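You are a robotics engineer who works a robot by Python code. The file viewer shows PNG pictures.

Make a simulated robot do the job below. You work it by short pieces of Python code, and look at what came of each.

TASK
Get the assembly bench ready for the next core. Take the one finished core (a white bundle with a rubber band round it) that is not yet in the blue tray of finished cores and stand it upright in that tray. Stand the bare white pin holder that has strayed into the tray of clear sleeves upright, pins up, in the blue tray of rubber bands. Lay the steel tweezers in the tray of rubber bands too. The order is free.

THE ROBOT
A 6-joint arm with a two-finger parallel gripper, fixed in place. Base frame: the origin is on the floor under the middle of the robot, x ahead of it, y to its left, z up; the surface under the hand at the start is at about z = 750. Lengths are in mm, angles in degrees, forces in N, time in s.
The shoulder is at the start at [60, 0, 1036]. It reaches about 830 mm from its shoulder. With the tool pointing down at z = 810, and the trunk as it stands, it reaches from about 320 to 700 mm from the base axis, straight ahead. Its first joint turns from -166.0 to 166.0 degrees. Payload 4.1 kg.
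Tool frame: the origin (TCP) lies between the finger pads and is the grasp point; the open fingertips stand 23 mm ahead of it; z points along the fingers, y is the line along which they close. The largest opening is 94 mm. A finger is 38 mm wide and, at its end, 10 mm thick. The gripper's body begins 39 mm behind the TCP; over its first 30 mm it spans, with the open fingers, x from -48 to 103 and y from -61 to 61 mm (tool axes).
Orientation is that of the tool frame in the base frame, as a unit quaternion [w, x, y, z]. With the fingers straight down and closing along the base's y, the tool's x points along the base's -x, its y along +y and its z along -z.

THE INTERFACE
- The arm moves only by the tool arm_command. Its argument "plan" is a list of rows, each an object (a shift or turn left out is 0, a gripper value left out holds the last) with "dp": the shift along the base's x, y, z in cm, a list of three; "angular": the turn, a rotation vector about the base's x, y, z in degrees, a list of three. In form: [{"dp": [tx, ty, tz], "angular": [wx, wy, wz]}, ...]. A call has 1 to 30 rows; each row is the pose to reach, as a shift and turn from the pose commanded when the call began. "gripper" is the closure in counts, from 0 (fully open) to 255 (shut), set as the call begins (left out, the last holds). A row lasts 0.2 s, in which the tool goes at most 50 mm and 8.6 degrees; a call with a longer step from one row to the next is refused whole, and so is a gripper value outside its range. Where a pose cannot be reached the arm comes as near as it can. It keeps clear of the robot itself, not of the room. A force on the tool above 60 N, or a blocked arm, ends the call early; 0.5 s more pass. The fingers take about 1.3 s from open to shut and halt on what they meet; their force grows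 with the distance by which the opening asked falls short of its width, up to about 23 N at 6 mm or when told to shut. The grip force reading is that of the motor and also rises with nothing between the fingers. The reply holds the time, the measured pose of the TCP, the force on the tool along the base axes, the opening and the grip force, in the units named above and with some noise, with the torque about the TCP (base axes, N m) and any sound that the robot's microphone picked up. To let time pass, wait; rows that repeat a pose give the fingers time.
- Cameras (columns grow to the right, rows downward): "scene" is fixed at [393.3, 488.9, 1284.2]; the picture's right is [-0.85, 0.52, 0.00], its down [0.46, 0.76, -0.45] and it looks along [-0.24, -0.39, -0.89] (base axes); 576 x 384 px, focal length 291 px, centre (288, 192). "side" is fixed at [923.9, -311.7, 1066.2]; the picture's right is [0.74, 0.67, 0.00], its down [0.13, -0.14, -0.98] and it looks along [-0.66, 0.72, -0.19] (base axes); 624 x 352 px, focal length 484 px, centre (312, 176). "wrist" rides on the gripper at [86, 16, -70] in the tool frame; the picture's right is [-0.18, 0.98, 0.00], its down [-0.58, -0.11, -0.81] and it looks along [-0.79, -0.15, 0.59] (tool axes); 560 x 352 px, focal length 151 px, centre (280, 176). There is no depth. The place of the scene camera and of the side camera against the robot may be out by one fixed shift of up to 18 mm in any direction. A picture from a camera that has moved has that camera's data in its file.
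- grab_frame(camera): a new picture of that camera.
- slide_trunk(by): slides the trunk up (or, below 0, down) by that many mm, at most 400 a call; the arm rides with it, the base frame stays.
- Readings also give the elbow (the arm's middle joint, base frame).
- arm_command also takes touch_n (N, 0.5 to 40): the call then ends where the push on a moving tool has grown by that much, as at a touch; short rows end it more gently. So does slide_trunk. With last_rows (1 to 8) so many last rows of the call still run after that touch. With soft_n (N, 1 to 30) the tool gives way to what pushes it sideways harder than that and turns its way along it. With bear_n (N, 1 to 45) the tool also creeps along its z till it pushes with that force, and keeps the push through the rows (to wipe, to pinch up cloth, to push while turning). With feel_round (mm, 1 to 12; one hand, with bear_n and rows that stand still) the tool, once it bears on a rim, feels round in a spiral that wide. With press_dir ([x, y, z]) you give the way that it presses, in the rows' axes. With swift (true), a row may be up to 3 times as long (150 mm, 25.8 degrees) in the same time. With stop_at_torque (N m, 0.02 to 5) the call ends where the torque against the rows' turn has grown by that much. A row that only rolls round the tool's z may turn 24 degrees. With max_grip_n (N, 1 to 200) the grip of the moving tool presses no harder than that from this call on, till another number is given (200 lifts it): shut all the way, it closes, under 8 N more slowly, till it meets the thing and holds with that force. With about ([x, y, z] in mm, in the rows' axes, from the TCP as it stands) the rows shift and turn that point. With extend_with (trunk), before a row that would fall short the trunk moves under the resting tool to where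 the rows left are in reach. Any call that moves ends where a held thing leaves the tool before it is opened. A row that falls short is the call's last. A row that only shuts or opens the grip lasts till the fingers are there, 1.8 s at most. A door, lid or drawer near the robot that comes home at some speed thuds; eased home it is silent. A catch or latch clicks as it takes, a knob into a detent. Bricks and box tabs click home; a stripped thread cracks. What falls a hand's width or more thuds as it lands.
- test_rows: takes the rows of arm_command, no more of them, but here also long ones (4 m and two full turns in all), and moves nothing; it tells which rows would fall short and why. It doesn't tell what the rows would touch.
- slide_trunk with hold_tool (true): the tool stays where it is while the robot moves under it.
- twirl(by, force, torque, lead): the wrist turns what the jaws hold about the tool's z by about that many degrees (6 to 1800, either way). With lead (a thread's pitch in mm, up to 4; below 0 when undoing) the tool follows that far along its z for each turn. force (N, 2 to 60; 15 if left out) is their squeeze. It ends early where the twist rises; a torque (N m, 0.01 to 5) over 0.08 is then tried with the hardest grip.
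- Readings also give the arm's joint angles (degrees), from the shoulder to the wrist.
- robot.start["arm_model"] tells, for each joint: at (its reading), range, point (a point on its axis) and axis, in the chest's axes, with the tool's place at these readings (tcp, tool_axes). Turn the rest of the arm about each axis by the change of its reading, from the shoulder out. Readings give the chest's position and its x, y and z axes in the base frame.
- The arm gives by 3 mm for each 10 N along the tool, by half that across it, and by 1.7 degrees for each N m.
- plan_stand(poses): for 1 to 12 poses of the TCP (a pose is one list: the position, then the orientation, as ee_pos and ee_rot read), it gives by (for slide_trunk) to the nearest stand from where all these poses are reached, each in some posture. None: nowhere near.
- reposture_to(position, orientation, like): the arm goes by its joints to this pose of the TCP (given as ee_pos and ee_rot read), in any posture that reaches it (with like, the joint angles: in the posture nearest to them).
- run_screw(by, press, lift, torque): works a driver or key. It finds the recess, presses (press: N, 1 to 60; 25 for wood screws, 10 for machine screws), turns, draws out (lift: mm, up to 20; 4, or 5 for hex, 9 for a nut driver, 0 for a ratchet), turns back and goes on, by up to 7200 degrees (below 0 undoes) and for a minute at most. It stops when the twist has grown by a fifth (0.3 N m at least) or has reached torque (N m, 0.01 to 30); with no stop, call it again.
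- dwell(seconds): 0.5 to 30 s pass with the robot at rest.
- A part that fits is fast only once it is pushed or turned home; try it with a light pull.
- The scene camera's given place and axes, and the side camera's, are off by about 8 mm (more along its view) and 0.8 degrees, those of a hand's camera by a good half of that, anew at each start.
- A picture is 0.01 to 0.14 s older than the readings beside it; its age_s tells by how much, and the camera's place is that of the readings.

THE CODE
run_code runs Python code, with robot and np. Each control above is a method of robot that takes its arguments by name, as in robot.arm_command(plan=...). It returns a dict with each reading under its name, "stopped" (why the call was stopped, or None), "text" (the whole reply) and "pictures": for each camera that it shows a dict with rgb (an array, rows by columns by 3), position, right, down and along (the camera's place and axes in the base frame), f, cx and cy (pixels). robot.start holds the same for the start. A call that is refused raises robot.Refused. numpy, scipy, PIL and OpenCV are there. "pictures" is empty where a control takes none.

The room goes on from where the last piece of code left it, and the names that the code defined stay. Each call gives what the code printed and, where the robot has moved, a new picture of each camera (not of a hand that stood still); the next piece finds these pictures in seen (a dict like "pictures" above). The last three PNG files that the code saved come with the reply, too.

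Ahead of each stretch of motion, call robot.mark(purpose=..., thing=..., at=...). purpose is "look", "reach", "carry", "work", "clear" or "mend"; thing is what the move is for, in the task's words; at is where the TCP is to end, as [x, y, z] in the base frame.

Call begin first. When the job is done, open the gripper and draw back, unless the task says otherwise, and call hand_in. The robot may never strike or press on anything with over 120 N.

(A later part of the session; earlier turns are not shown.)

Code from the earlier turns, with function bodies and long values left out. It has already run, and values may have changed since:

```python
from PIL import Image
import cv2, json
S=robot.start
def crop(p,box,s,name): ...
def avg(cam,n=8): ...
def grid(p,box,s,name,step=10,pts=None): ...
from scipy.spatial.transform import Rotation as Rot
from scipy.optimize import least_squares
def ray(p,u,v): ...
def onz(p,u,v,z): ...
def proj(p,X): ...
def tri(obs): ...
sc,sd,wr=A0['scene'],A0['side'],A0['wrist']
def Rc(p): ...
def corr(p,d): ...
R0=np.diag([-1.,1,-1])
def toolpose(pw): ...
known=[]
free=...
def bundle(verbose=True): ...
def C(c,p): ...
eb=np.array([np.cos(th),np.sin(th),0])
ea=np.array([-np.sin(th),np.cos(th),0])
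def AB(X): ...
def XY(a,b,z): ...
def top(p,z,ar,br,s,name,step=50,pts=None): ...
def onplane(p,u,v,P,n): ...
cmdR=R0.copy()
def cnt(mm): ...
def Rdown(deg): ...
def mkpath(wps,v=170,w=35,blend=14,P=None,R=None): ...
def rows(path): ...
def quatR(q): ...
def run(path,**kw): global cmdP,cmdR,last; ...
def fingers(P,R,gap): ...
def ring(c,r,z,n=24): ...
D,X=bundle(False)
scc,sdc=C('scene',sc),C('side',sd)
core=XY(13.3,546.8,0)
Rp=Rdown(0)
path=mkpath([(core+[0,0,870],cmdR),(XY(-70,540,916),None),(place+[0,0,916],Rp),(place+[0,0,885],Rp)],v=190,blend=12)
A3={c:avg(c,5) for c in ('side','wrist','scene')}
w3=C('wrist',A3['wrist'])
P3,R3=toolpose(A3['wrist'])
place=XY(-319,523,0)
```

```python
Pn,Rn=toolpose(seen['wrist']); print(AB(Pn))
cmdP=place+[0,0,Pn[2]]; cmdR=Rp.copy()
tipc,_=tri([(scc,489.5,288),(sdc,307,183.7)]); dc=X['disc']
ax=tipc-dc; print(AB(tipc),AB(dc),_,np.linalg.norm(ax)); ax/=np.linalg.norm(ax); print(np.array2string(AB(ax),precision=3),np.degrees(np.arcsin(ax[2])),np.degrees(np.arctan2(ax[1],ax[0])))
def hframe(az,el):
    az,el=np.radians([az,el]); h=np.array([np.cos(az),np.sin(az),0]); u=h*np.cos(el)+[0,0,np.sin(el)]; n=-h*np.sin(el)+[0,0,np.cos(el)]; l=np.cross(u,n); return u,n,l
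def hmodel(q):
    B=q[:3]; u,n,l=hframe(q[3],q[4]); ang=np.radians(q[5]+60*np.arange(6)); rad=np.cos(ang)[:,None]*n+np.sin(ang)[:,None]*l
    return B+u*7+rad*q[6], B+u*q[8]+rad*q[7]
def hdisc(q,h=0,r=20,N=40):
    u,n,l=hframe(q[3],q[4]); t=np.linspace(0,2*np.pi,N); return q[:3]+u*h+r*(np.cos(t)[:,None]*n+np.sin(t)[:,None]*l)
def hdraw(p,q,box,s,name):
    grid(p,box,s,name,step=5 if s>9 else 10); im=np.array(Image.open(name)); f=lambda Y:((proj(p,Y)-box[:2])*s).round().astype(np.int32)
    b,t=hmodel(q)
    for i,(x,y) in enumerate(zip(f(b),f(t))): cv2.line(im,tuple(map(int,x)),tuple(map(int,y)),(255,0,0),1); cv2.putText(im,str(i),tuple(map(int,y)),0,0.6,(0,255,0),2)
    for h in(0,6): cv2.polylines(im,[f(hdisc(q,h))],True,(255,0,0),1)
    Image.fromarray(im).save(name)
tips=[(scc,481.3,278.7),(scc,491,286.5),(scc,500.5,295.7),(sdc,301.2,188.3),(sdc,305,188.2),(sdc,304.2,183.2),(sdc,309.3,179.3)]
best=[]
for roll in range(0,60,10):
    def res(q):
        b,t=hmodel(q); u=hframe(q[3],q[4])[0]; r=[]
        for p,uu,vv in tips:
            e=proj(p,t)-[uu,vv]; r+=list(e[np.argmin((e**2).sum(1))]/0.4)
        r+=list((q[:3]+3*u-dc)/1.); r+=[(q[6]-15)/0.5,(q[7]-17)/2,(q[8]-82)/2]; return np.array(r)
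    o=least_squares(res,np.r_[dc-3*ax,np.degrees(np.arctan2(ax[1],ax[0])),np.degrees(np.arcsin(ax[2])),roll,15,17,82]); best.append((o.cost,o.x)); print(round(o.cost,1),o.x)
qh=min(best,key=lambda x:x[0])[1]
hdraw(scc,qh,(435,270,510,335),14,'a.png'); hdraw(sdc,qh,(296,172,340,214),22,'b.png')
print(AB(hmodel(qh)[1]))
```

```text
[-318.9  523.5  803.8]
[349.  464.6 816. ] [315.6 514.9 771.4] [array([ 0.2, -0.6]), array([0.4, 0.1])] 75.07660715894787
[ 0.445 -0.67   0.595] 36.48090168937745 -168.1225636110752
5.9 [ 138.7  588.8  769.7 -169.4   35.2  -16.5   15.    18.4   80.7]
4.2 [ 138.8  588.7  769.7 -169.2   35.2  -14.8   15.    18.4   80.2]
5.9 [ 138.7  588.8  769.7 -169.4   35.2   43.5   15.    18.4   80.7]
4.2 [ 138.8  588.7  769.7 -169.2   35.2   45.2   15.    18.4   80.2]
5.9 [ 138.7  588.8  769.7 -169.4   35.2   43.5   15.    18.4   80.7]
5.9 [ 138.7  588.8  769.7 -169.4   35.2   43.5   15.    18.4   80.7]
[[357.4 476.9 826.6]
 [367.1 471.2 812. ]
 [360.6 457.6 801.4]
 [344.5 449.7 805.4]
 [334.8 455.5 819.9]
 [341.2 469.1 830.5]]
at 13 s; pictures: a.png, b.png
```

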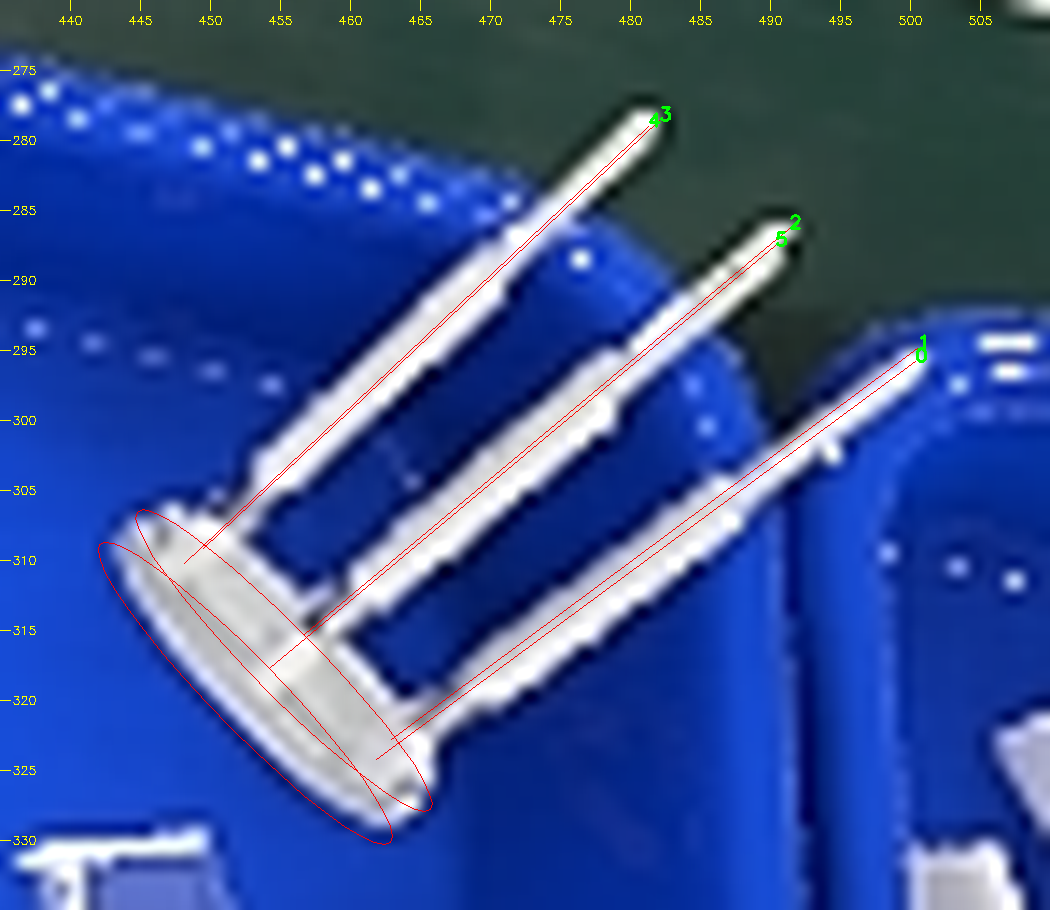

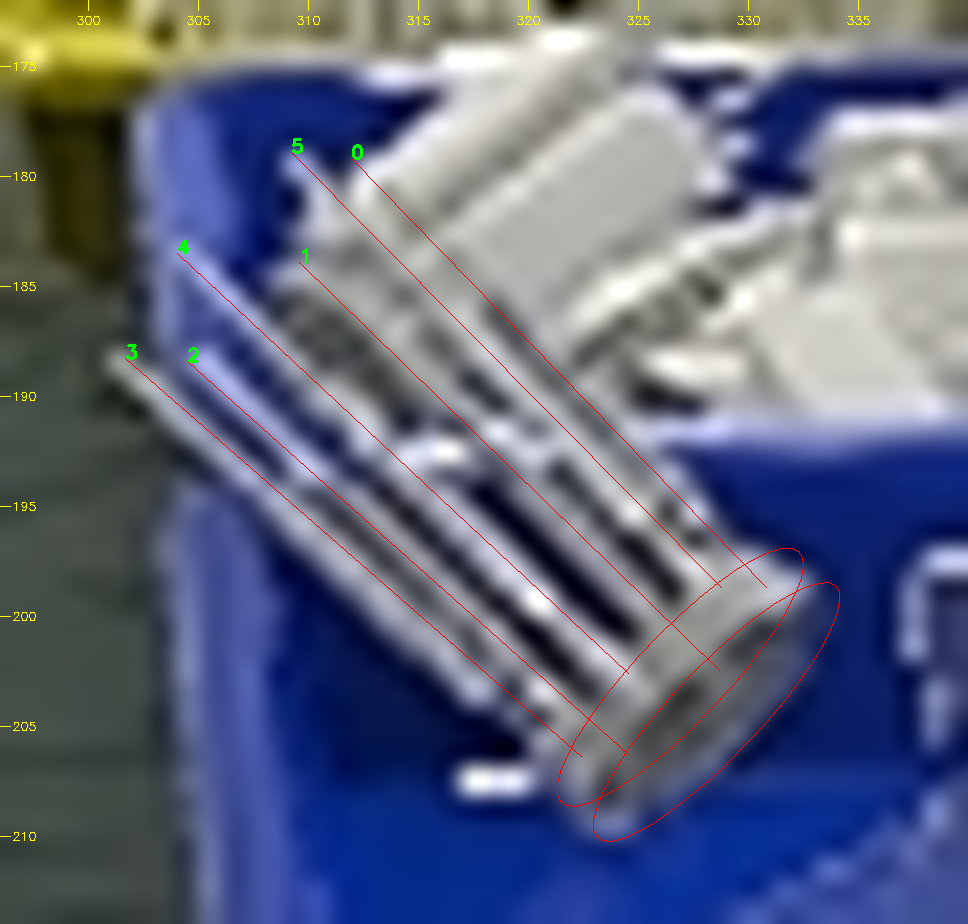

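```python
am=S['arm_model']; J0=np.array(am['at']); chest=np.array([-0.2,0.5,1036.1]); idx=[0,1,3,4,5,6]
def fk(J):
    R=np.eye(3); t=np.zeros(3)
    for i in idx:
        a=np.array(am['axis'][i]); a/=np.linalg.norm(a); p=np.array(am['point'][i]); Ri=Rot.from_rotvec(a*np.radians(J[i]-J0[i])).as_matrix()
        t=t+R@(p-Ri@p); R=R@Ri
    return chest+R@np.array(am['tcp'])+t, R@R0
def ik(P,R,Js):
    def f(x):
        J=np.zeros(7);J[idx]=x;p,r=fk(J); return np.r_[p-P,200*Rot.from_matrix(r@R.T).as_rotvec()]
    o=least_squares(f,np.array(Js)[idx]); J=np.zeros(7);J[idx]=o.x; return J
def ikpath(path,Js):
    out=[]
    for p,R in path: Js=ik(p,R,Js); out.append(Js)
    return np.array(out)
print(fk(last['joint angles'])[0],last['ee_pos'])
def traypts(a0,a1,b0,b1,rc=30):
    out=[]
    prof=[(0,785),(0,789),(2,791.5),(5,792.5),(8,792),(10,790)]+[(10+10*k/12,790-37*k/12) for k in range(1,13)]
    for ins,z in prof:
        r=rc-ins
        for a in np.arange(a0+rc,a1-rc,2): out+=[(a,b0+ins,z)]
        for b in np.arange(b0+rc,b1,2): out+=[(a0+ins,b,z),(a1-ins,b,z)]
        for t in np.linspace(0,np.pi/2,24): out+=[(a1-rc+r*np.cos(t),b0+rc-r*np.sin(t),z),(a0+rc-r*np.cos(t),b0+rc-r*np.sin(t),z)]
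    out=np.array(out); return out[:,:1]*ea+out[:,1:2]*eb+out[:,2:]*[0,0,1]
TR=np.r_[traypts(120,367,453,700),traypts(368,610,456,700),traypts(-126,118,456,700)]
def boxes(g):
    B=[((-28,-56,-95),(28,56,-39)),((-48,-20,-80),(-28,20,-39)),((70,-5,-95),(112,40,-50))]
    for s in(-1,1):
        for t,z0,z1 in((10,3,23),(15,-28,3),(17,-39,-28)):
            y=sorted([s*g/2,s*(g/2+t)]); B.append(((-19,y[0],z0),(19,y[1],z1)))
    return B
def clear(P,R,g,pts):
    Q=(pts-P)@R; m=1e9
    for lo,hi in boxes(g):
        d=np.maximum(np.array(lo)-Q,Q-np.array(hi)); m=min(m,(np.linalg.norm(np.maximum(d,0),axis=1)+np.minimum(d.max(1),0)).min())
    return m
def hgrasp(q,psi,zt,xo,sgn):
    # zt: tool z of the pin tips' centre; xo: how far the TCP is raised across the axis
    u,n,l=hframe(q[3],q[4]); a=np.radians(q[5]+30); y=np.cos(a)*n+np.sin(a)*l; n2=np.sin(a)*n-np.cos(a)*l
    ps=np.radians(psi); z=-u*np.cos(ps)-n2*np.sin(ps); xu=n2*np.cos(ps)-u*np.sin(ps)
    x=sgn*xu; R=np.c_[x,np.cross(z,x),z]; T=q[:3]+u*q[8]
    return T-z*zt+xu*xo,R
for psi in(0,10,20,30):
    for zt in(0,5,10):
        print(psi,zt,[(xo,round(clear(*hgrasp(qh,psi,zt,xo,1),46,TR),1),round(clear(*hgrasp(qh,psi,zt,xo,-1),34,TR),1)) for xo in(0,3,5)])
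tw=(X['twe']*0.62+X['twt']*0.38)*[1,1,0]
for sgn,deg in((1,105.3),(-1,-74.7)):
  for psi in (0,20):
    Js=ikpath(mkpath([(tw+[0,0,775],Rdown(deg))]),last['joint angles'])[-1]; print('tw',Js)
    P,R=hgrasp(qh,psi,5,3,sgn)
    Js=ikpath(mkpath([(P,R)],P=tw+[0,0,775],R=Rdown(deg)),Js); print(sgn,psi,AB(P),Js[-1],AB(P+R@[90,16,-70]))
top(scc,790,(200,420),(380,580),5,'a.png',step=20,pts=TR[(TR[:,2]==789)|(TR[:,2]==790)][::3])
```

```text
[594.5 150.1 804.7] [594.3, 151.4, 805.7]
0 0 [(0, np.float64(-4.4), np.float64(-4.3)), (3, np.float64(-3.8), np.float64(-4.2)), (5, np.float64(-3.8), np.float64(-3.8))]
0 5 [(0, np.float64(-1.5), np.float64(-3.0)), (3, np.float64(-0.7), np.float64(-1.9)), (5, np.float64(-0.7), np.float64(-1.1))]
0 10 [(0, np.float64(2.2), np.float64(0.4)), (3, np.float64(2.5), np.float64(0.7)), (5, np.float64(3.0), np.float64(2.0))]
10 0 [(0, np.float64(-3.0), np.float64(-4.5)), (3, np.float64(-3.0), np.float64(-4.3)), (5, np.float64(-2.7), np.float64(-4.0))]
10 5 [(0, np.float64(0.2), np.float64(-1.5)), (3, np.float64(0.2), np.float64(-1.3)), (5, np.float64(0.2), np.float64(-1.1))]
10 10 [(0, np.float64(4.6), np.float64(2.7)), (3, np.float64(4.6), np.float64(2.7)), (5, np.float64(4.9), np.float64(2.9))]
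20 0 [(0, np.float64(-2.1), np.float64(-3.6)), (3, np.float64(-2.1), np.float64(-3.6)), (5, np.float64(-2.1), np.float64(-3.6))]
20 5 [(0, np.float64(1.9), np.float64(0.3)), (3, np.float64(1.9), np.float64(0.3)), (5, np.float64(1.9), np.float64(0.3))]
20 10 [(0, np.float64(6.6), np.float64(5.0)), (3, np.float64(6.6), np.float64(5.0)), (5, np.float64(6.6), np.float64(5.0))]
30 0 [(0, np.float64(-1.7), np.float64(-2.7)), (3, np.float64(-1.7), np.float64(-2.7)), (5, np.float64(-1.7), np.float64(-2.7))]
30 5 [(0, np.float64(2.7), np.float64(1.9)), (3, np.float64(2.7), np.float64(1.9)), (5, np.float64(2.7), np.float64(1.9))]
30 10 [(0, np.float64(7.6), np.float64(6.8)), (3, np.float64(7.6), np.float64(6.8)), (5, np.float64(7.6), np.float64(6.8))]
tw [-86.5  49.7   0.   96.3   0.   34.1 -64.3]
1 0 [351.7 460.9 821.2] [-103.3   65.1    0.    69.7  -61.9   67.6  -35.3] [325.5 431.4 929.4]
tw [-86.5  49.7   0.   96.3   0.   34.1 -64.3]
1 20 [350.3 462.3 821.7] [-98.7  57.    0.   77.6 -48.7  49.7 -45.7] [298.  462.  924.2]
tw [-86.5  49.6   0.   96.3  -0.   34.1 115.7]
-1 0 [351.7 460.9 821.2] [-103.3   65.1    0.    69.7  -61.9   67.6  144.7] [443.1 396.5 793.8]
tw [-86.5  49.6   0.   96.3  -0.   34.1 115.7]
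-1 20 [350.3 462.3 821.7] [-98.7  57.    0.   77.6 -48.7  49.7 134.3] [438.6 389.2 832.8]
at 13 s; pictures: a.png
```

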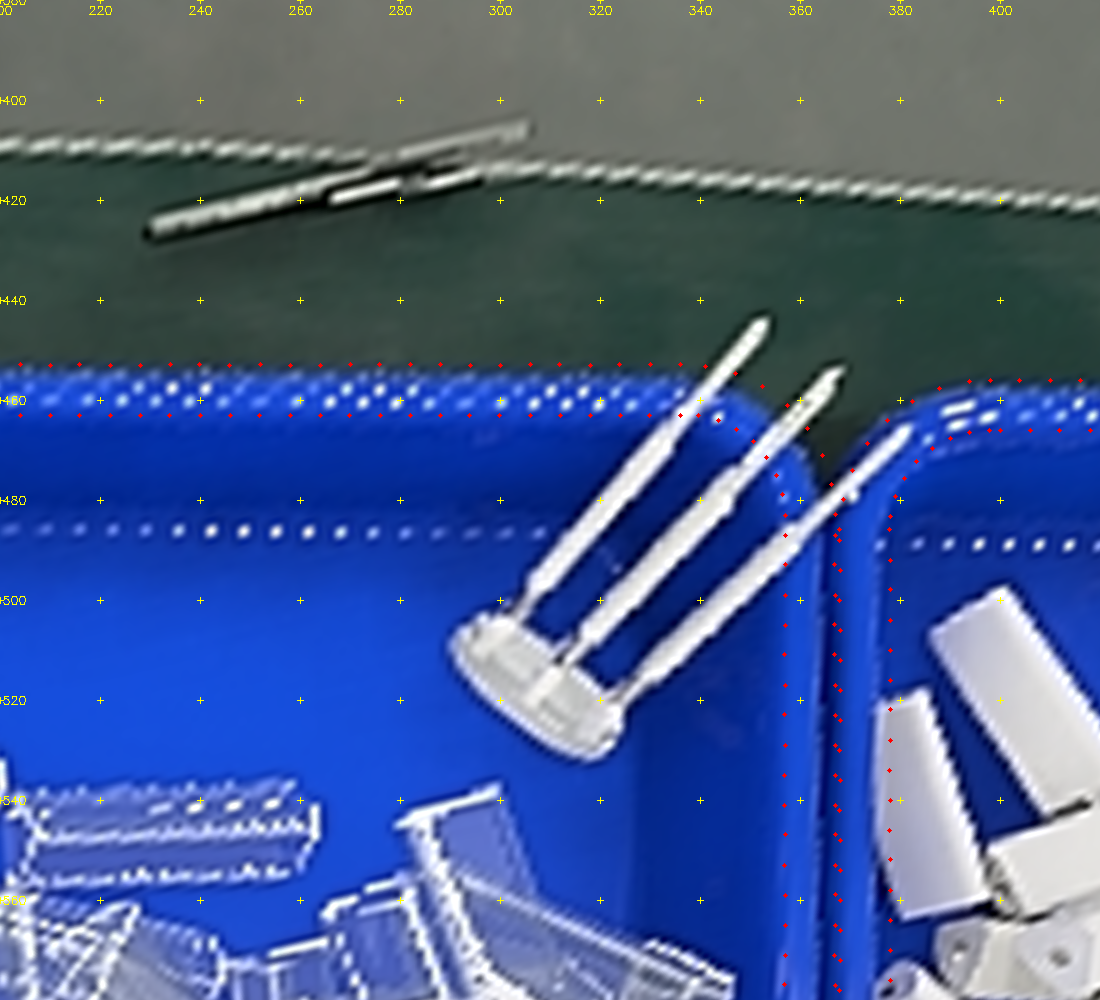

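```python
robot.mark(purpose='clear',thing='finished core',at=[float(x) for x in place+[0,0,880]])
r=run([(cmdP,cmdR)],gripper=cnt(61))
r=run(mkpath([(place+[0,0,878],Rp)],v=170))
Rt=Rdown(-74.7)
robot.mark(purpose='reach',thing='steel tweezers',at=[float(x) for x in tw+[0,0,775]])
path=mkpath([(XY(-230,495,900),None),(XY(130,425,895),None),(tw+[0,0,865],Rt),(tw+[0,0,825],Rt)],v=200,w=38,blend=14)
for p,R in path: print(AB(p))
r=run(path,gripper=cnt(36))
```

```text
t 13.9 rows 1 cmd [-319.   523.   803.8] meas [-317.8  524.5  805.6] cam None F [0.1, 0.4, -0.1] gap 61.3 0.0 J [-15.6, 56.5, 0.0, 75.2, 0.2, 48.4, -30.0] stop None {}
t 15.3 rows 5 cmd [-319.  523.  878.] meas [-319.7  523.5  879.5] cam None F [0.8, -0.2, 0.4] gap 61.3 0.1 J [-15.6, 48.0, 0.0, 76.5, 0.2, 55.5, -30.0] stop None {}
[-307.2  519.3  880.9]
[-283.5  511.8  886.8]
[-248.   500.7  895.4]
[-211.5  491.5  899.6]
[-174.   484.1  899.2]
[-136.5  476.8  898.7]
[-99.  469.5 898.2]
[-61.5 462.2 897.7]
[-24.  454.9 897.1]
[ 13.5 447.7 896.6]
[ 51.  440.4 896.1]
[ 88.5 433.1 895.6]
[126.  426.  894.3]
[163.1 420.3 888. ]
[200.2 415.  880.2]
[237.2 409.7 872.4]
[267.9 405.3 859.4]
[272.4 404.6 837.6]
[272.5 404.6 825. ]
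t 19.7 rows 19 cmd [272.5 404.6 825. ] meas [272.5 403.9 825.9] cam None F [1.2, 0.5, 0.2] gap 37.5 0.0 J [-86.6, 43.0, 0.0, 97.5, -0.2, 39.5, 116.0] stop None {}
at 20 s; pictures: scene, wrist, side
```

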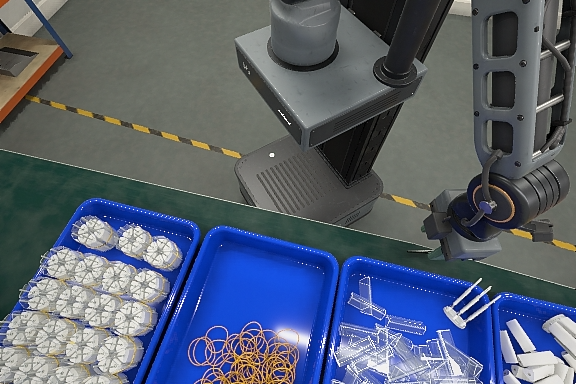

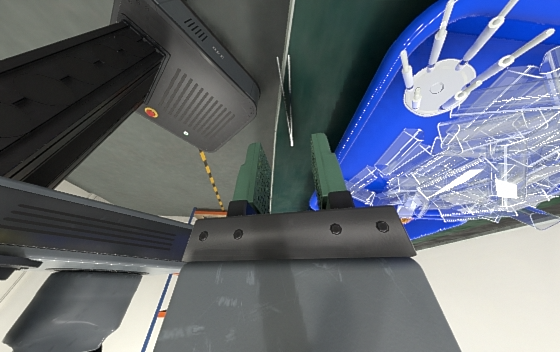

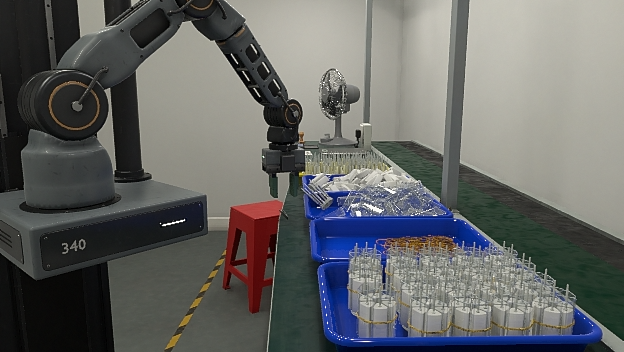

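```python
A4={c:avg(c,8) for c in ('side','wrist','scene')}
W4=A4['wrist']; w4=C('wrist',W4); P4,R4=toolpose(W4); print(AB(P4),AB(w4['position']))
grid(w4,(235,45,345,175),9,'a.png',pts=proj(w4,np.r_[[X['twe'],X['twt']],fingers(P4,R4,37.5)]))
hdraw(w4,qh,(380,0,560,130),8,'b.png')
grid(A4['side'],(258,160,318,225),16,'c.png',step=5,pts=proj(sdc,fingers(P4,R4,37.5)))
```

```text
[274.2 403.9 826.2] [366.3 389.9 892.3]
at 20 s; pictures: a.png, b.png, c.png
```

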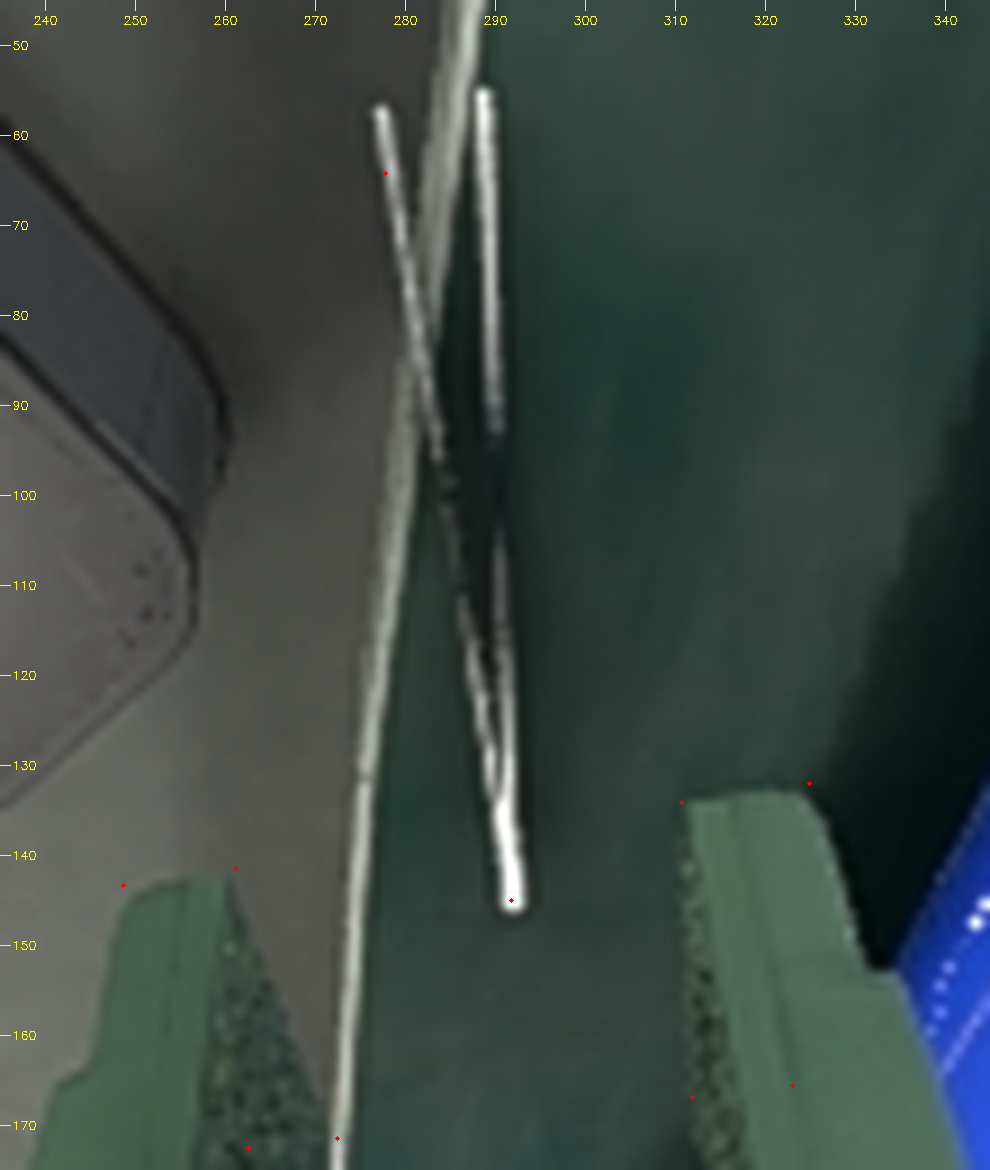

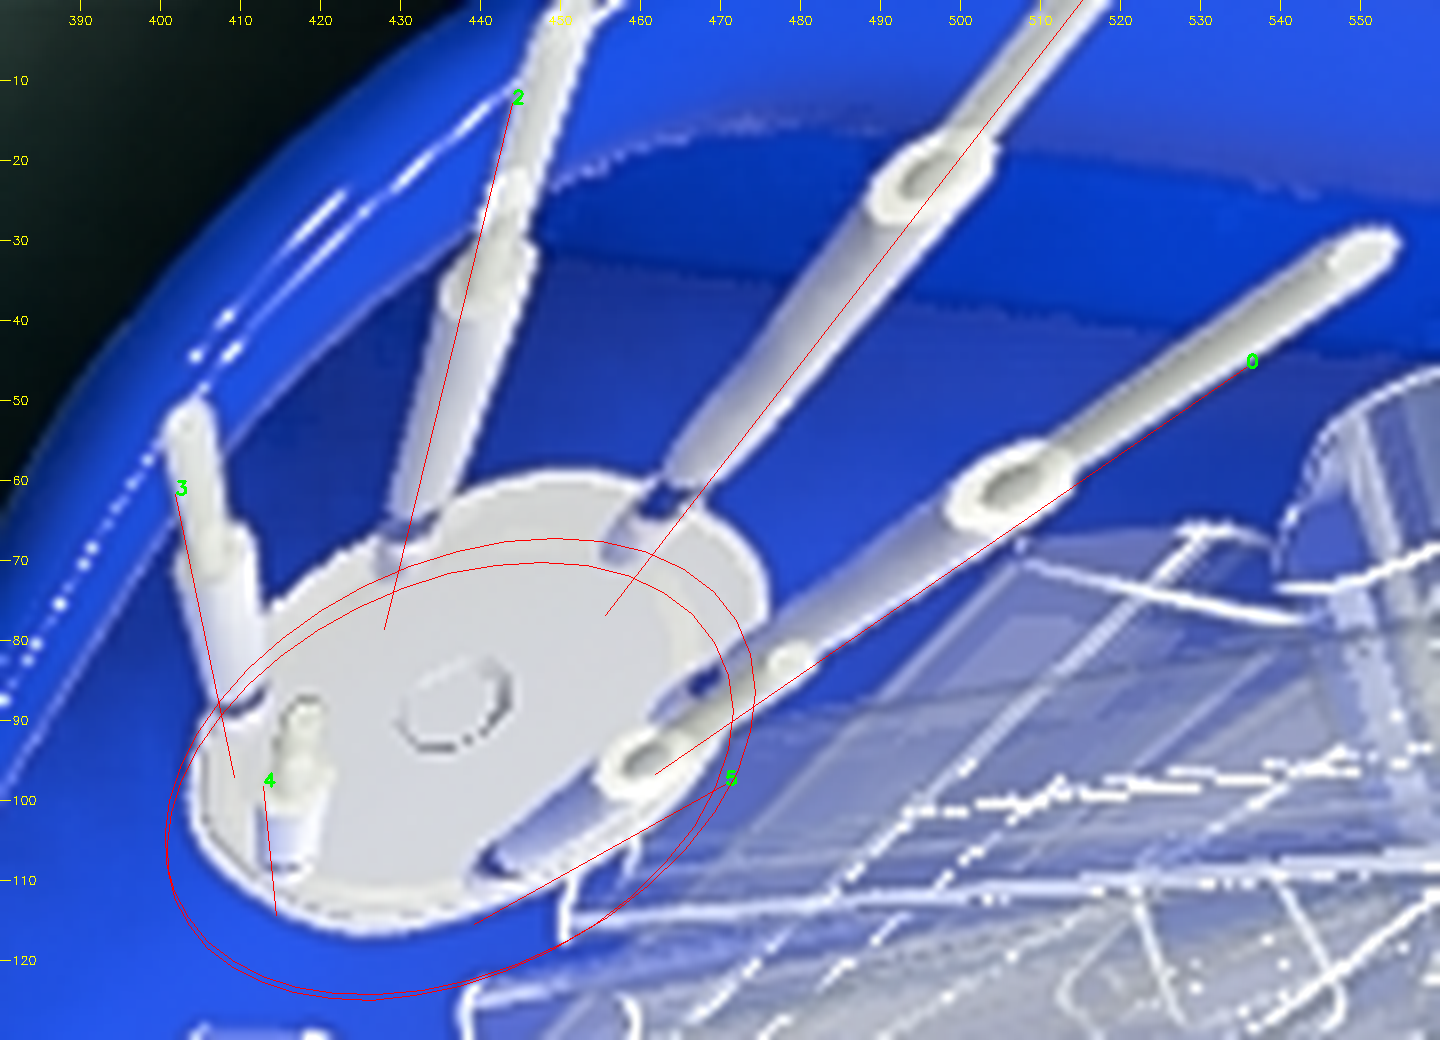

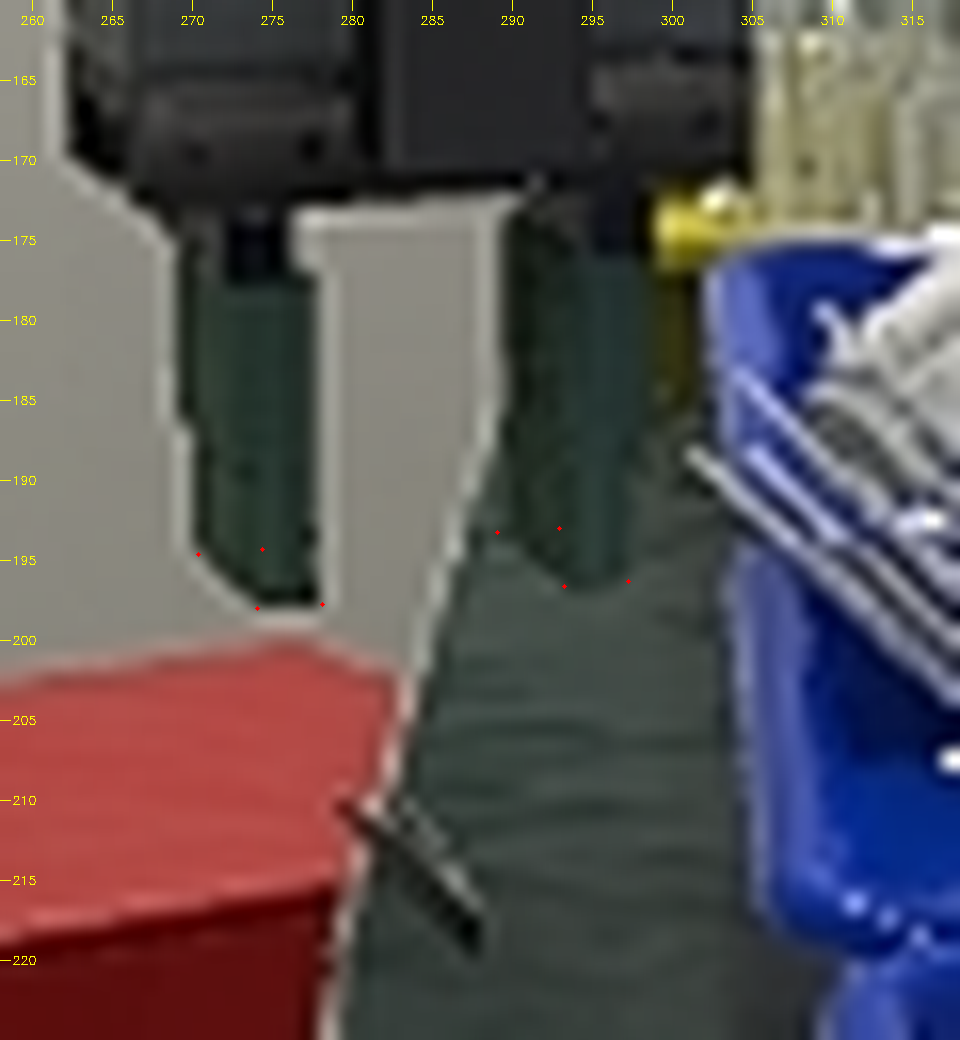

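```python
for x,y,u,v in[(-19,-28.75,274.2,198.2),(-19,-18.75,278,198),(-19,28.75,297.2,196.8),(19,-28.75,270.3,194.8)]: known.append(('side',sd,P4+R4@[x,y,23],u,v,0.5))
for x,y,u,v in[(19,-33.8,364.4,268.6),(-19,-33.8,397,268)]: known.append(('side',sd,P3+R3@[x,y,23],u,v,0.6))
for x,y,u,v in[(19,-18.75,260.3,142),(19,18.75,310.8,134)]: known.append(('wrist',W4,P4+R4@[x,y,23],u,v,1))
free['c2'].append(('wrist',A3['wrist'],*proj(w3,XY(-242.5,522,806.5))[0]))
free['c1'].append(('wrist',A3['wrist'],*proj(w3,XY(-187.7,530,806.5))[0]))
free['twt'].append(('wrist',W4,277.3,56.8))
free['twe'].append(('wrist',W4,292,144.8))
free['p3']=[('scene',sc,481.3,278.7,0.8),('side',sd,301.2,188.3),('wrist',W4,403.5,52.5)]
free['p4']=[('scene',sc,481,278.9,0.8),('side',sd,304.2,183.2),('wrist',W4,418,89)]
free['p5']=[('scene',sc,490.5,287,1),('side',sd,309.3,179.3),('wrist',W4,479,83)]
free['p0']=[('scene',sc,500.5,295.9,0.8),('wrist',W4,551,31)]
D,X=bundle(True); scc,sdc=C('scene',sc),C('side',sd); w4=C('wrist',W4)
for n in X: print(n,AB(X[n]))
for z in(754,756.5):
    print(z,[AB(onz(w4,u,v,z)) for u,v in[(277.3,56.8),(288.7,55),(292,146),(291,135)]])
E=onz(w4,292,146,756.5)
print([AB(onplane(sdc,287.6,v,E,ea)) for v in(217,219.7)])
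```

```text
k side [-0.3  0.1]
k side [0.3 0.1]
k side [0.9 0. ]
k side [-1. -0.]
k side [-0.3 -0. ]
k side [-0.  -0.1]
k wrist [-0.  -0.3]
k wrist [-0.5 -0.3]
k wrist [0.6 0.1]
k wrist [-0.9 -0.6]
k wrist [ 0.2 -0.9]
k wrist [-0.5  0.9]
k side [-0.2 -0.3]
k side [-0.  -0.1]
k side [ 0.  -0.3]
k side [-0.1 -0. ]
k side [ 0.2 -0.1]
k side [ 0.1 -0.3]
k side [ 0.2 -0. ]
k side [ 0.1 -0.1]
k side [ 0.1 -0.1]
k wrist [ 0.7 -0.5]
k wrist [-0.4 -0.1]
c0 [402.9 317.6 806.5] [0.2 0. ] [0.1 0.1] [-0.1  0. ]
c1 [505.2 248.  805.9] [-0.  -0.4] [0.1 0.4] [-0.1 -0.1] [0.1 0.2] [0.1 0.1]
c2 [538.9 203.4 806. ] [0.1 0.3] [-0.2  0.1] [-0.4  0.3] [0.1 0.1]
c3 [544.7 287.2 806.3] [0.  0.1] [-0.2 -0. ]
c4 [580.6 324.2 806.2] [-0. -0.] [ 0. -0.]
c5 [616.6 360.9 806.4] [0.2 0.3] [-0.6  0.1]
c6 [581.5 252.3 805.9] [-0.  -0.2] [0.3 0.1]
disc [133.6 591.2 770.8] [ 0.  -0.1] [0.2 0.1]
twe [116.2 465.1 754.7] [-0.5 -0.1] [ 0.2 -0.2] [-0.  -0.4]
twt [ 40.1 508.  753.4] [0.4 0.3] [-0.1 -0.1] [-0.1  0.1]
b1 [530.7 401.9 753.2] [ 0.1 -0. ] [-0.1 -0. ]
b2 [473.2 400.9 753.6] [ 0.1 -0.1] [-0.1 -0. ]
b3 [502.8 402.7 753.1] [ 0.2 -0.1] [-0.2 -0. ]
p3 [ 66.7 563.9 804.6] [ 0.1 -0.5] [0.2 0.2] [0. 0.]
p4 [ 77.7 562.2 819.5] [0.3 0.1] [-0.2  0.3] [0. 0.]
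p5 [ 81.8 576.9 829. ] [0.  0.5] [-0.3  0. ] [0. 0.]
p0 [ 77.  593.4 826.5] [-0.3 -0.1] [ 0. -0.]
[[ -1.33 -13.94  -4.98   0.34  -0.01  -0.2 ]
 [ -8.8   -4.48  -1.9    0.35  -0.25  -0.1 ]
 [ -6.52  -6.29  -2.42  -0.17  -0.55   0.08]] [-4.  -7.5  5.7] 18.63247207596124
c0 [-64.8 509.  806.5]
c1 [-186.5  531.   805.9]
c2 [-241.8  522.7  806. ]
c3 [-187.2  586.6  806.3]
c4 [-186.8  638.2  806.2]
c5 [-186.9  689.6  806.4]
c6 [-237.9  587.6  805.9]
disc [319.1 515.3 770.8]
twe [243.1 413.1 754.7]
twt [327.4 390.5 753.4]
b1 [-96.8 658.6 753.2]
b2 [-56.5 617.6 753.6]
b3 [-76.4 639.7 753.1]
p3 [347.7 449.  804.6]
p4 [338.6 455.4 819.5]
p5 [346.  468.7 829. ]
p0 [361.  477.3 826.5]
754 [array([327.7, 390.5, 754. ]), array([329.4, 398.9, 754. ]), array([240. , 413.6, 754. ]), array([256.5, 410.2, 754. ])]
756.5 [array([328.4, 390.5, 756.5]), array([330. , 398.7, 756.5]), array([242.2, 413.2, 756.5]), array([258.4, 409.9, 756.5])]
[array([242.2, 413. , 758.1]), array([242.2, 412.9, 751.4])]
at 20 s; pictures: none, as the robot has not moved
```

```python
tw=XY(270,407.4,0); Rt=Rdown(-77.9)
robot.mark(purpose='reach',thing='steel tweezers',at=[float(x) for x in tw+[0,0,774.5]])
path=mkpath([(tw+[0,0,777],Rt)],v=90)+[(tw+[0,0,774.5],Rt)]
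r=run(path,gripper=cnt(24))
A5={c:avg(c,5) for c in ('side','wrist')}
W5=A5['wrist']; w5=C('wrist',W5); P5,R5=toolpose(W5); print(AB(P5),np.degrees(Rot.from_matrix(R5@cmdR.T).as_rotvec()))
grid(w5,(235,45,345,185),8,'a.png',pts=proj(w5,np.r_[[X['twe'],X['twt']],fingers(P5,R5,r['finger_gap'])]))
grid(A5['side'],(258,175,318,235),16,'c.png',step=5,pts=proj(sdc,fingers(P5,R5,r['finger_gap'])))
```

```text
t 21.3 rows 6 cmd [270.  407.4 774.5] meas [271.3 407.3 775.2] cam None F [0.0, -0.4, 0.9] gap 25.8 0.1 J [-86.2, 49.9, 0.0, 95.6, -0.2, 34.8, 118.8] stop None {}
[271.2 407.2 775.4] [-0.4 -0.1  0.1]
at 21 s; pictures: scene, wrist, side, a.png, c.png
```

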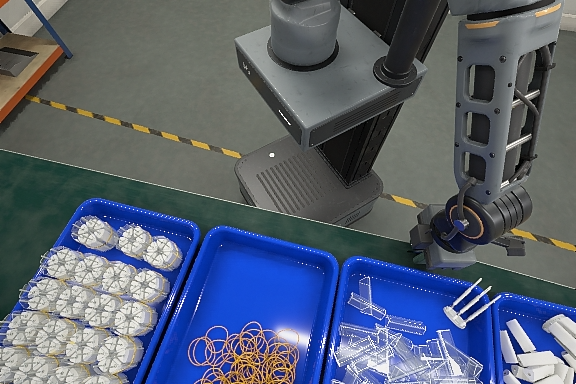

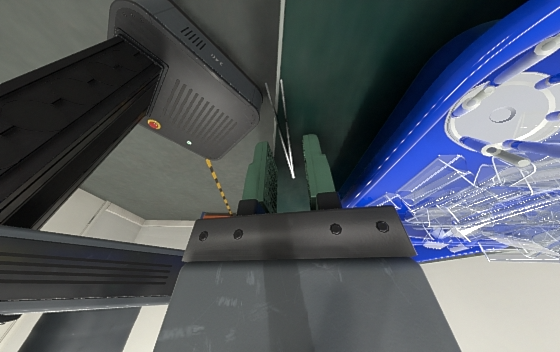

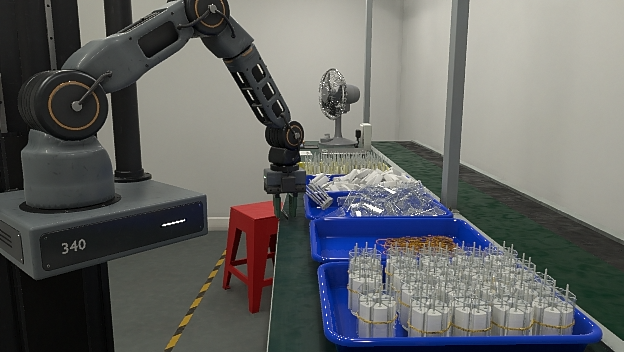

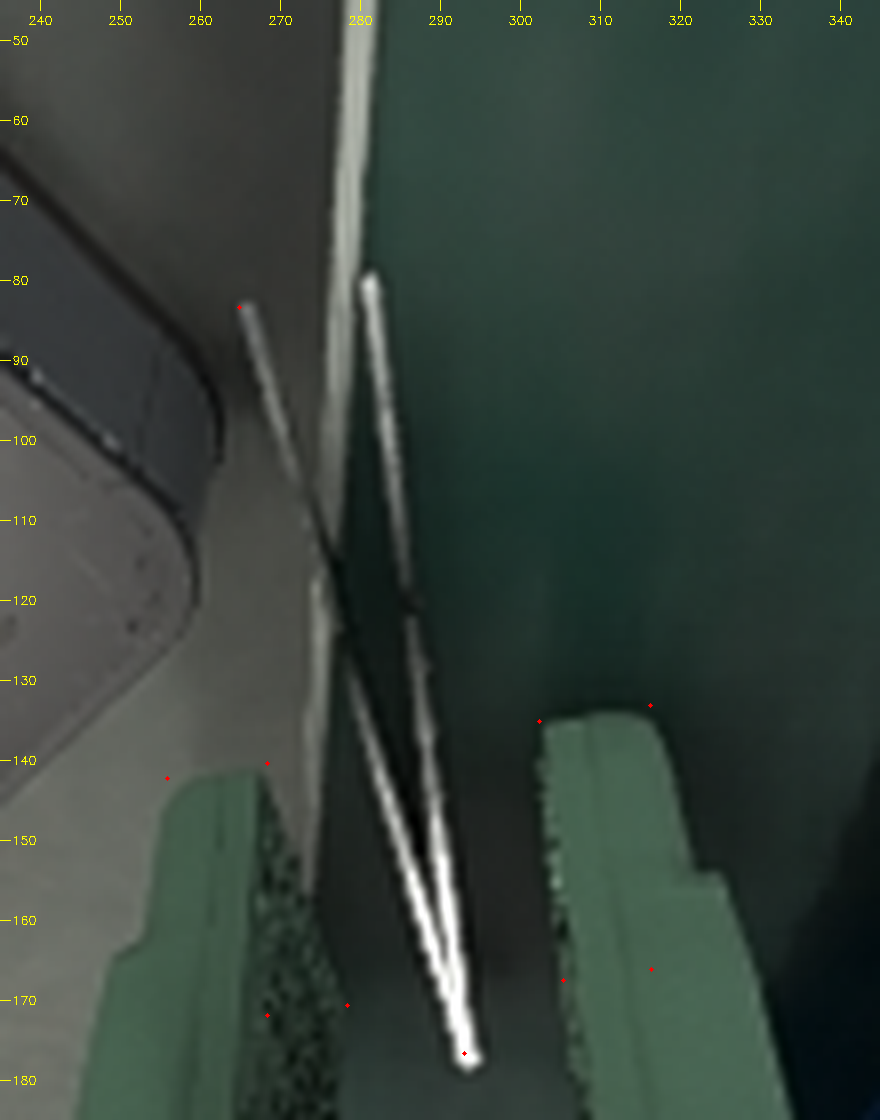

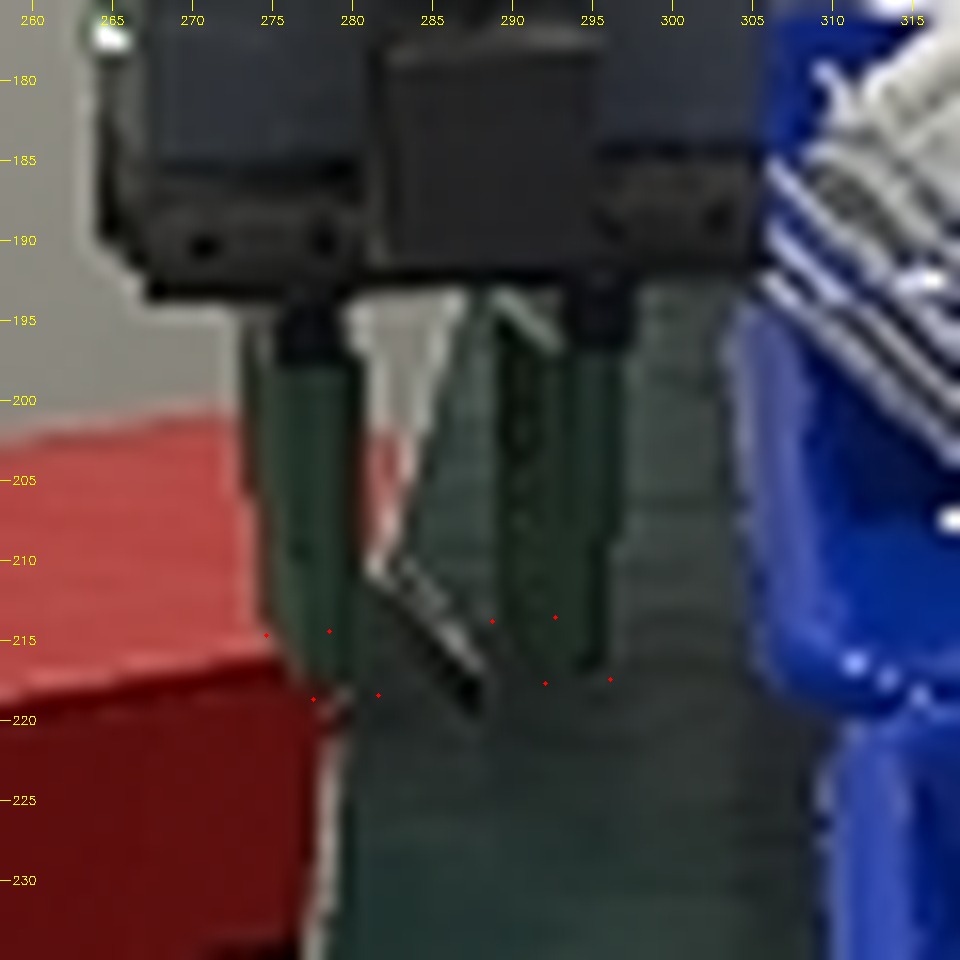

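```python
r=run([(tw+[0,0,773.5],Rt)],gripper=255,max_grip_n=16)
print(r['text'])
A6={c:avg(c,5) for c in ('wrist',)}
W6=A6['wrist']; w6=C('wrist',W6); P6,R6=toolpose(W6); print(AB(P6))
grid(w6,(235,45,345,185),8,'a.png')
```

```text
t 22.3 rows 1 cmd [270.  407.4 773.5] meas [271.3 407.3 774.8] cam None F [0.7, -0.1, 0.6] gap 1.7 16.7 J [-86.1, 49.9, 0.0, 95.7, -0.1, 34.7, 118.6] stop None {}
time: 22.3
ee_pos: [92.0, 480.7, 774.8]
ee_rot: [0.0, 0.28, 0.96, -0.002]
force: [0.7, -0.1, 0.6]
wrist_torque: [-0.01, 0.0, -0.01]
finger_gap: 1.7
grip_force: 16.7
joint angles: [-86.1, 49.9, 0.0, 95.7, -0.1, 34.7, 118.6]
elbow: [75.5, 262.7, 1210.5]
joints allow a turn about the tool's z of: [50.0, -290.0]
trunk travel left (down, up): [-466.0, 124.0]
chest position: [-0.2, 0.5, 1036.1]
chest axes: [[1.0, 0.0, 0.0], [0.0, 1.0, -0.0002], [0.0, 0.0002, 1.0]]
[271.2 408.9 775. ]
at 22 s; pictures: scene, wrist, side, a.png
```

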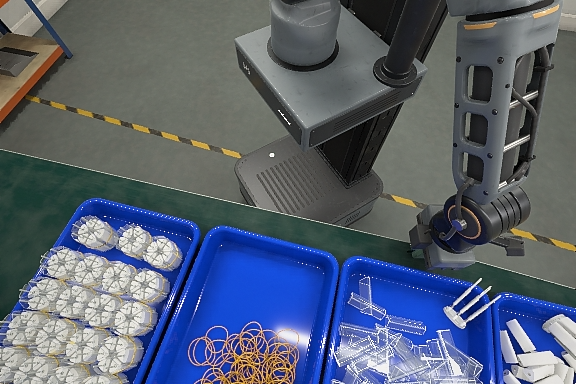

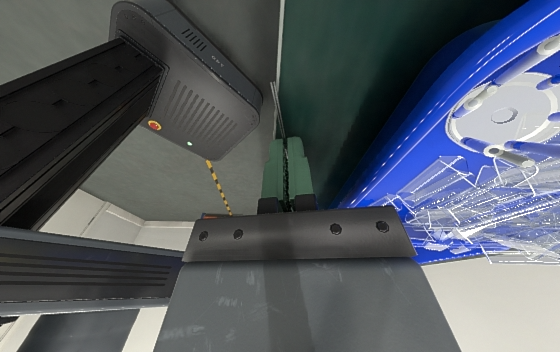

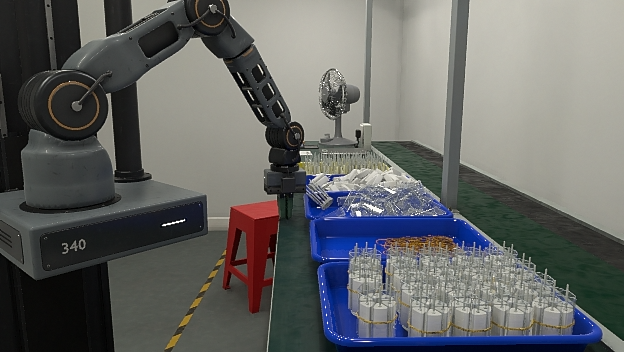

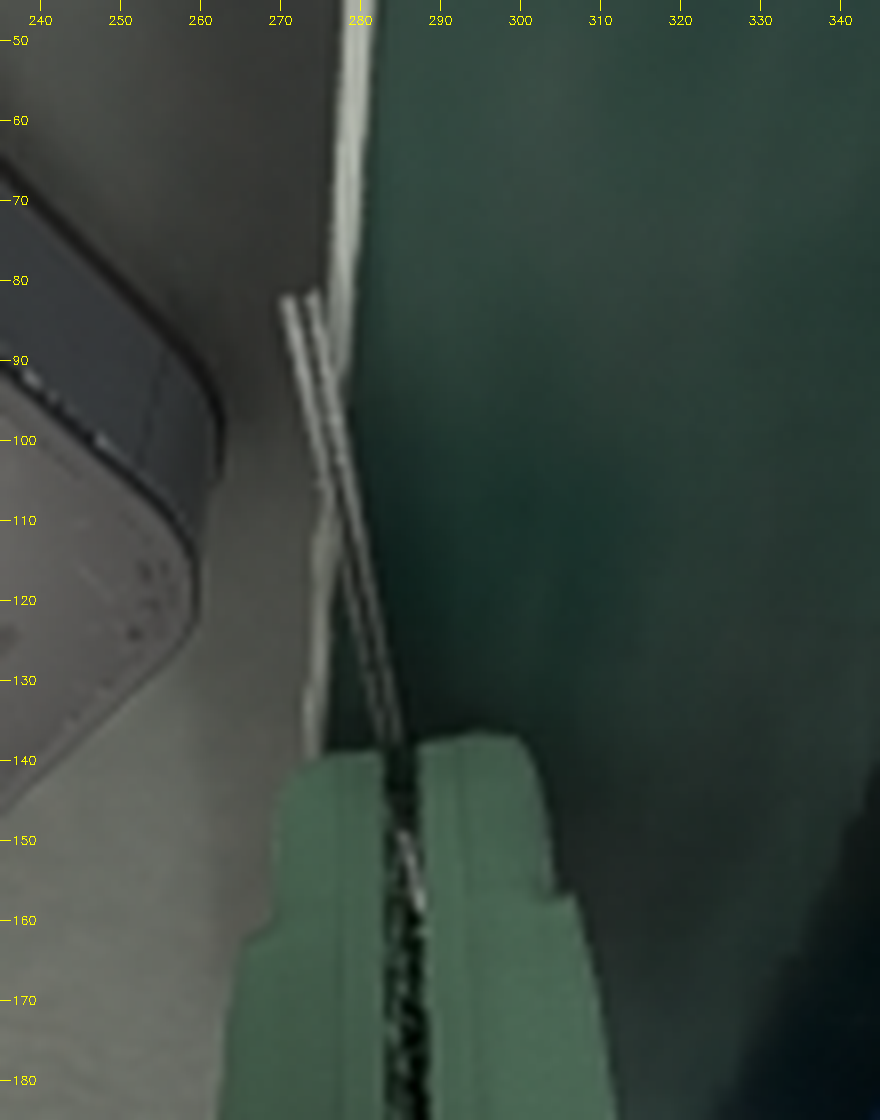

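```python
tp=XY(-52,535,0)
robot.mark(purpose='carry',thing='steel tweezers',at=[float(x) for x in tp+[0,0,777]])
path=mkpath([(tw+[0,0,815],Rt),(XY(200,436,852),None),(XY(-20,522,848),None),(tp+[0,0,825],Rt),(tp+[0,0,784],Rt)],v=170,blend=12)
for p,R in path: print(AB(p))
r=run(path)
```

```text
[270.  407.4 784.1]
[268.8 407.9 804.5]
[251.6 414.9 824.6]
[225.3 425.7 838.6]
[198.4 436.6 850.1]
[169.2 448.  851.4]
[139.7 459.6 850.9]
[110.1 471.1 850.4]
[ 80.5 482.7 849.8]
[ 51.  494.3 849.3]
[ 21.4 505.8 848.8]
[ -8.  517.3 847.7]
[-34.5 527.9 837.2]
[-50.8 534.5 815.1]
[-52.  535.  794.6]
[-52. 535. 784.]
t 26.0 rows 16 cmd [-52. 535. 784.] meas [-51.7 536.3 787. ] cam None F [0.0, -0.3, -0.6] gap 1.5 14.3 J [-44.5, 49.8, 0.0, 93.2, 0.1, 37.2, 76.8] stop None {}
at 26 s; pictures: scene, wrist, side
```

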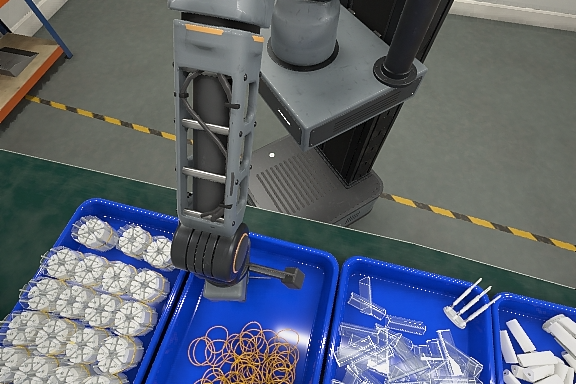

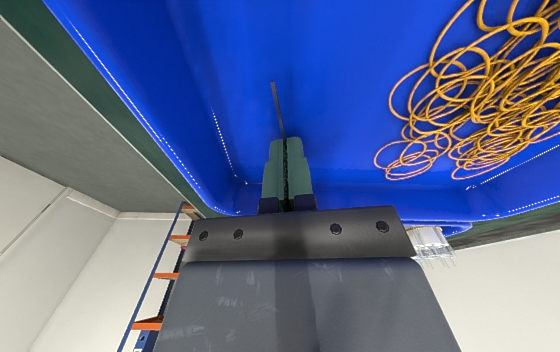

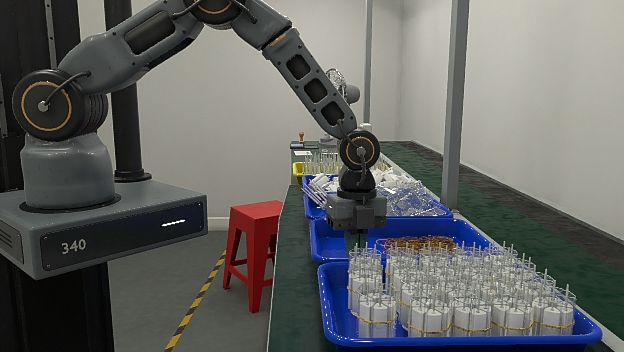

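```python
print(AB(toolpose(seen['wrist'])[0]))
r=run([(tp+[0,0,z],Rt) for z in(781,778.5,776.5,775,773.5,772.5)],touch_n=2.5)
g=avg('wrist',4); Pn,Rn=toolpose(g); print(AB(Pn))
grid(g,(235,45,345,185),6,'a.png')
```

```text
[-50.3 534.7 784.5]
time: 27.5
ee_pos: [412.6, 345.4, 779.5]
ee_rot: [-0.001, 0.28, 0.96, -0.001]
force: [-0.9, -0.4, 1.0]
wrist_torque: [0.01, 0.0, 0.0]
finger_gap: 1.5
grip_force: 14.4
joint angles: [-44.5, 50.9, 0.0, 92.9, 0.1, 36.4, 76.8]
elbow: [249.3, 184.4, 1205.6]
joints allow a turn about the tool's z of: [90.0, -250.0]
trunk travel left (down, up): [-466.0, 124.0]
chest position: [-0.2, 0.5, 1036.1]
chest axes: [[1.0, 0.0, 0.0], [0.0, 1.0, -0.0001], [0.0, 0.0001, 1.0]]
stopped in row 5: the force on the tool changed by as much as was asked; the commanded pose now lies on the row's line, as far along as the tool got
t 27.5 rows 6 cmd [-52.2 535.6 779.5] meas [-52.2 535.6 779.5] cam None F [-0.9, -0.4, 1.0] gap 1.5 14.4 J [-44.5, 50.9, 0.0, 92.9, 0.1, 36.4, 76.8] stop stopped in row 5: the force on the tool changed by as much as was asked; the commanded pose now lies on the row's line, as far along as the tool got {}
[-51.4 535.8 778.2]
at 27 s; pictures: scene, wrist, side, a.png
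```

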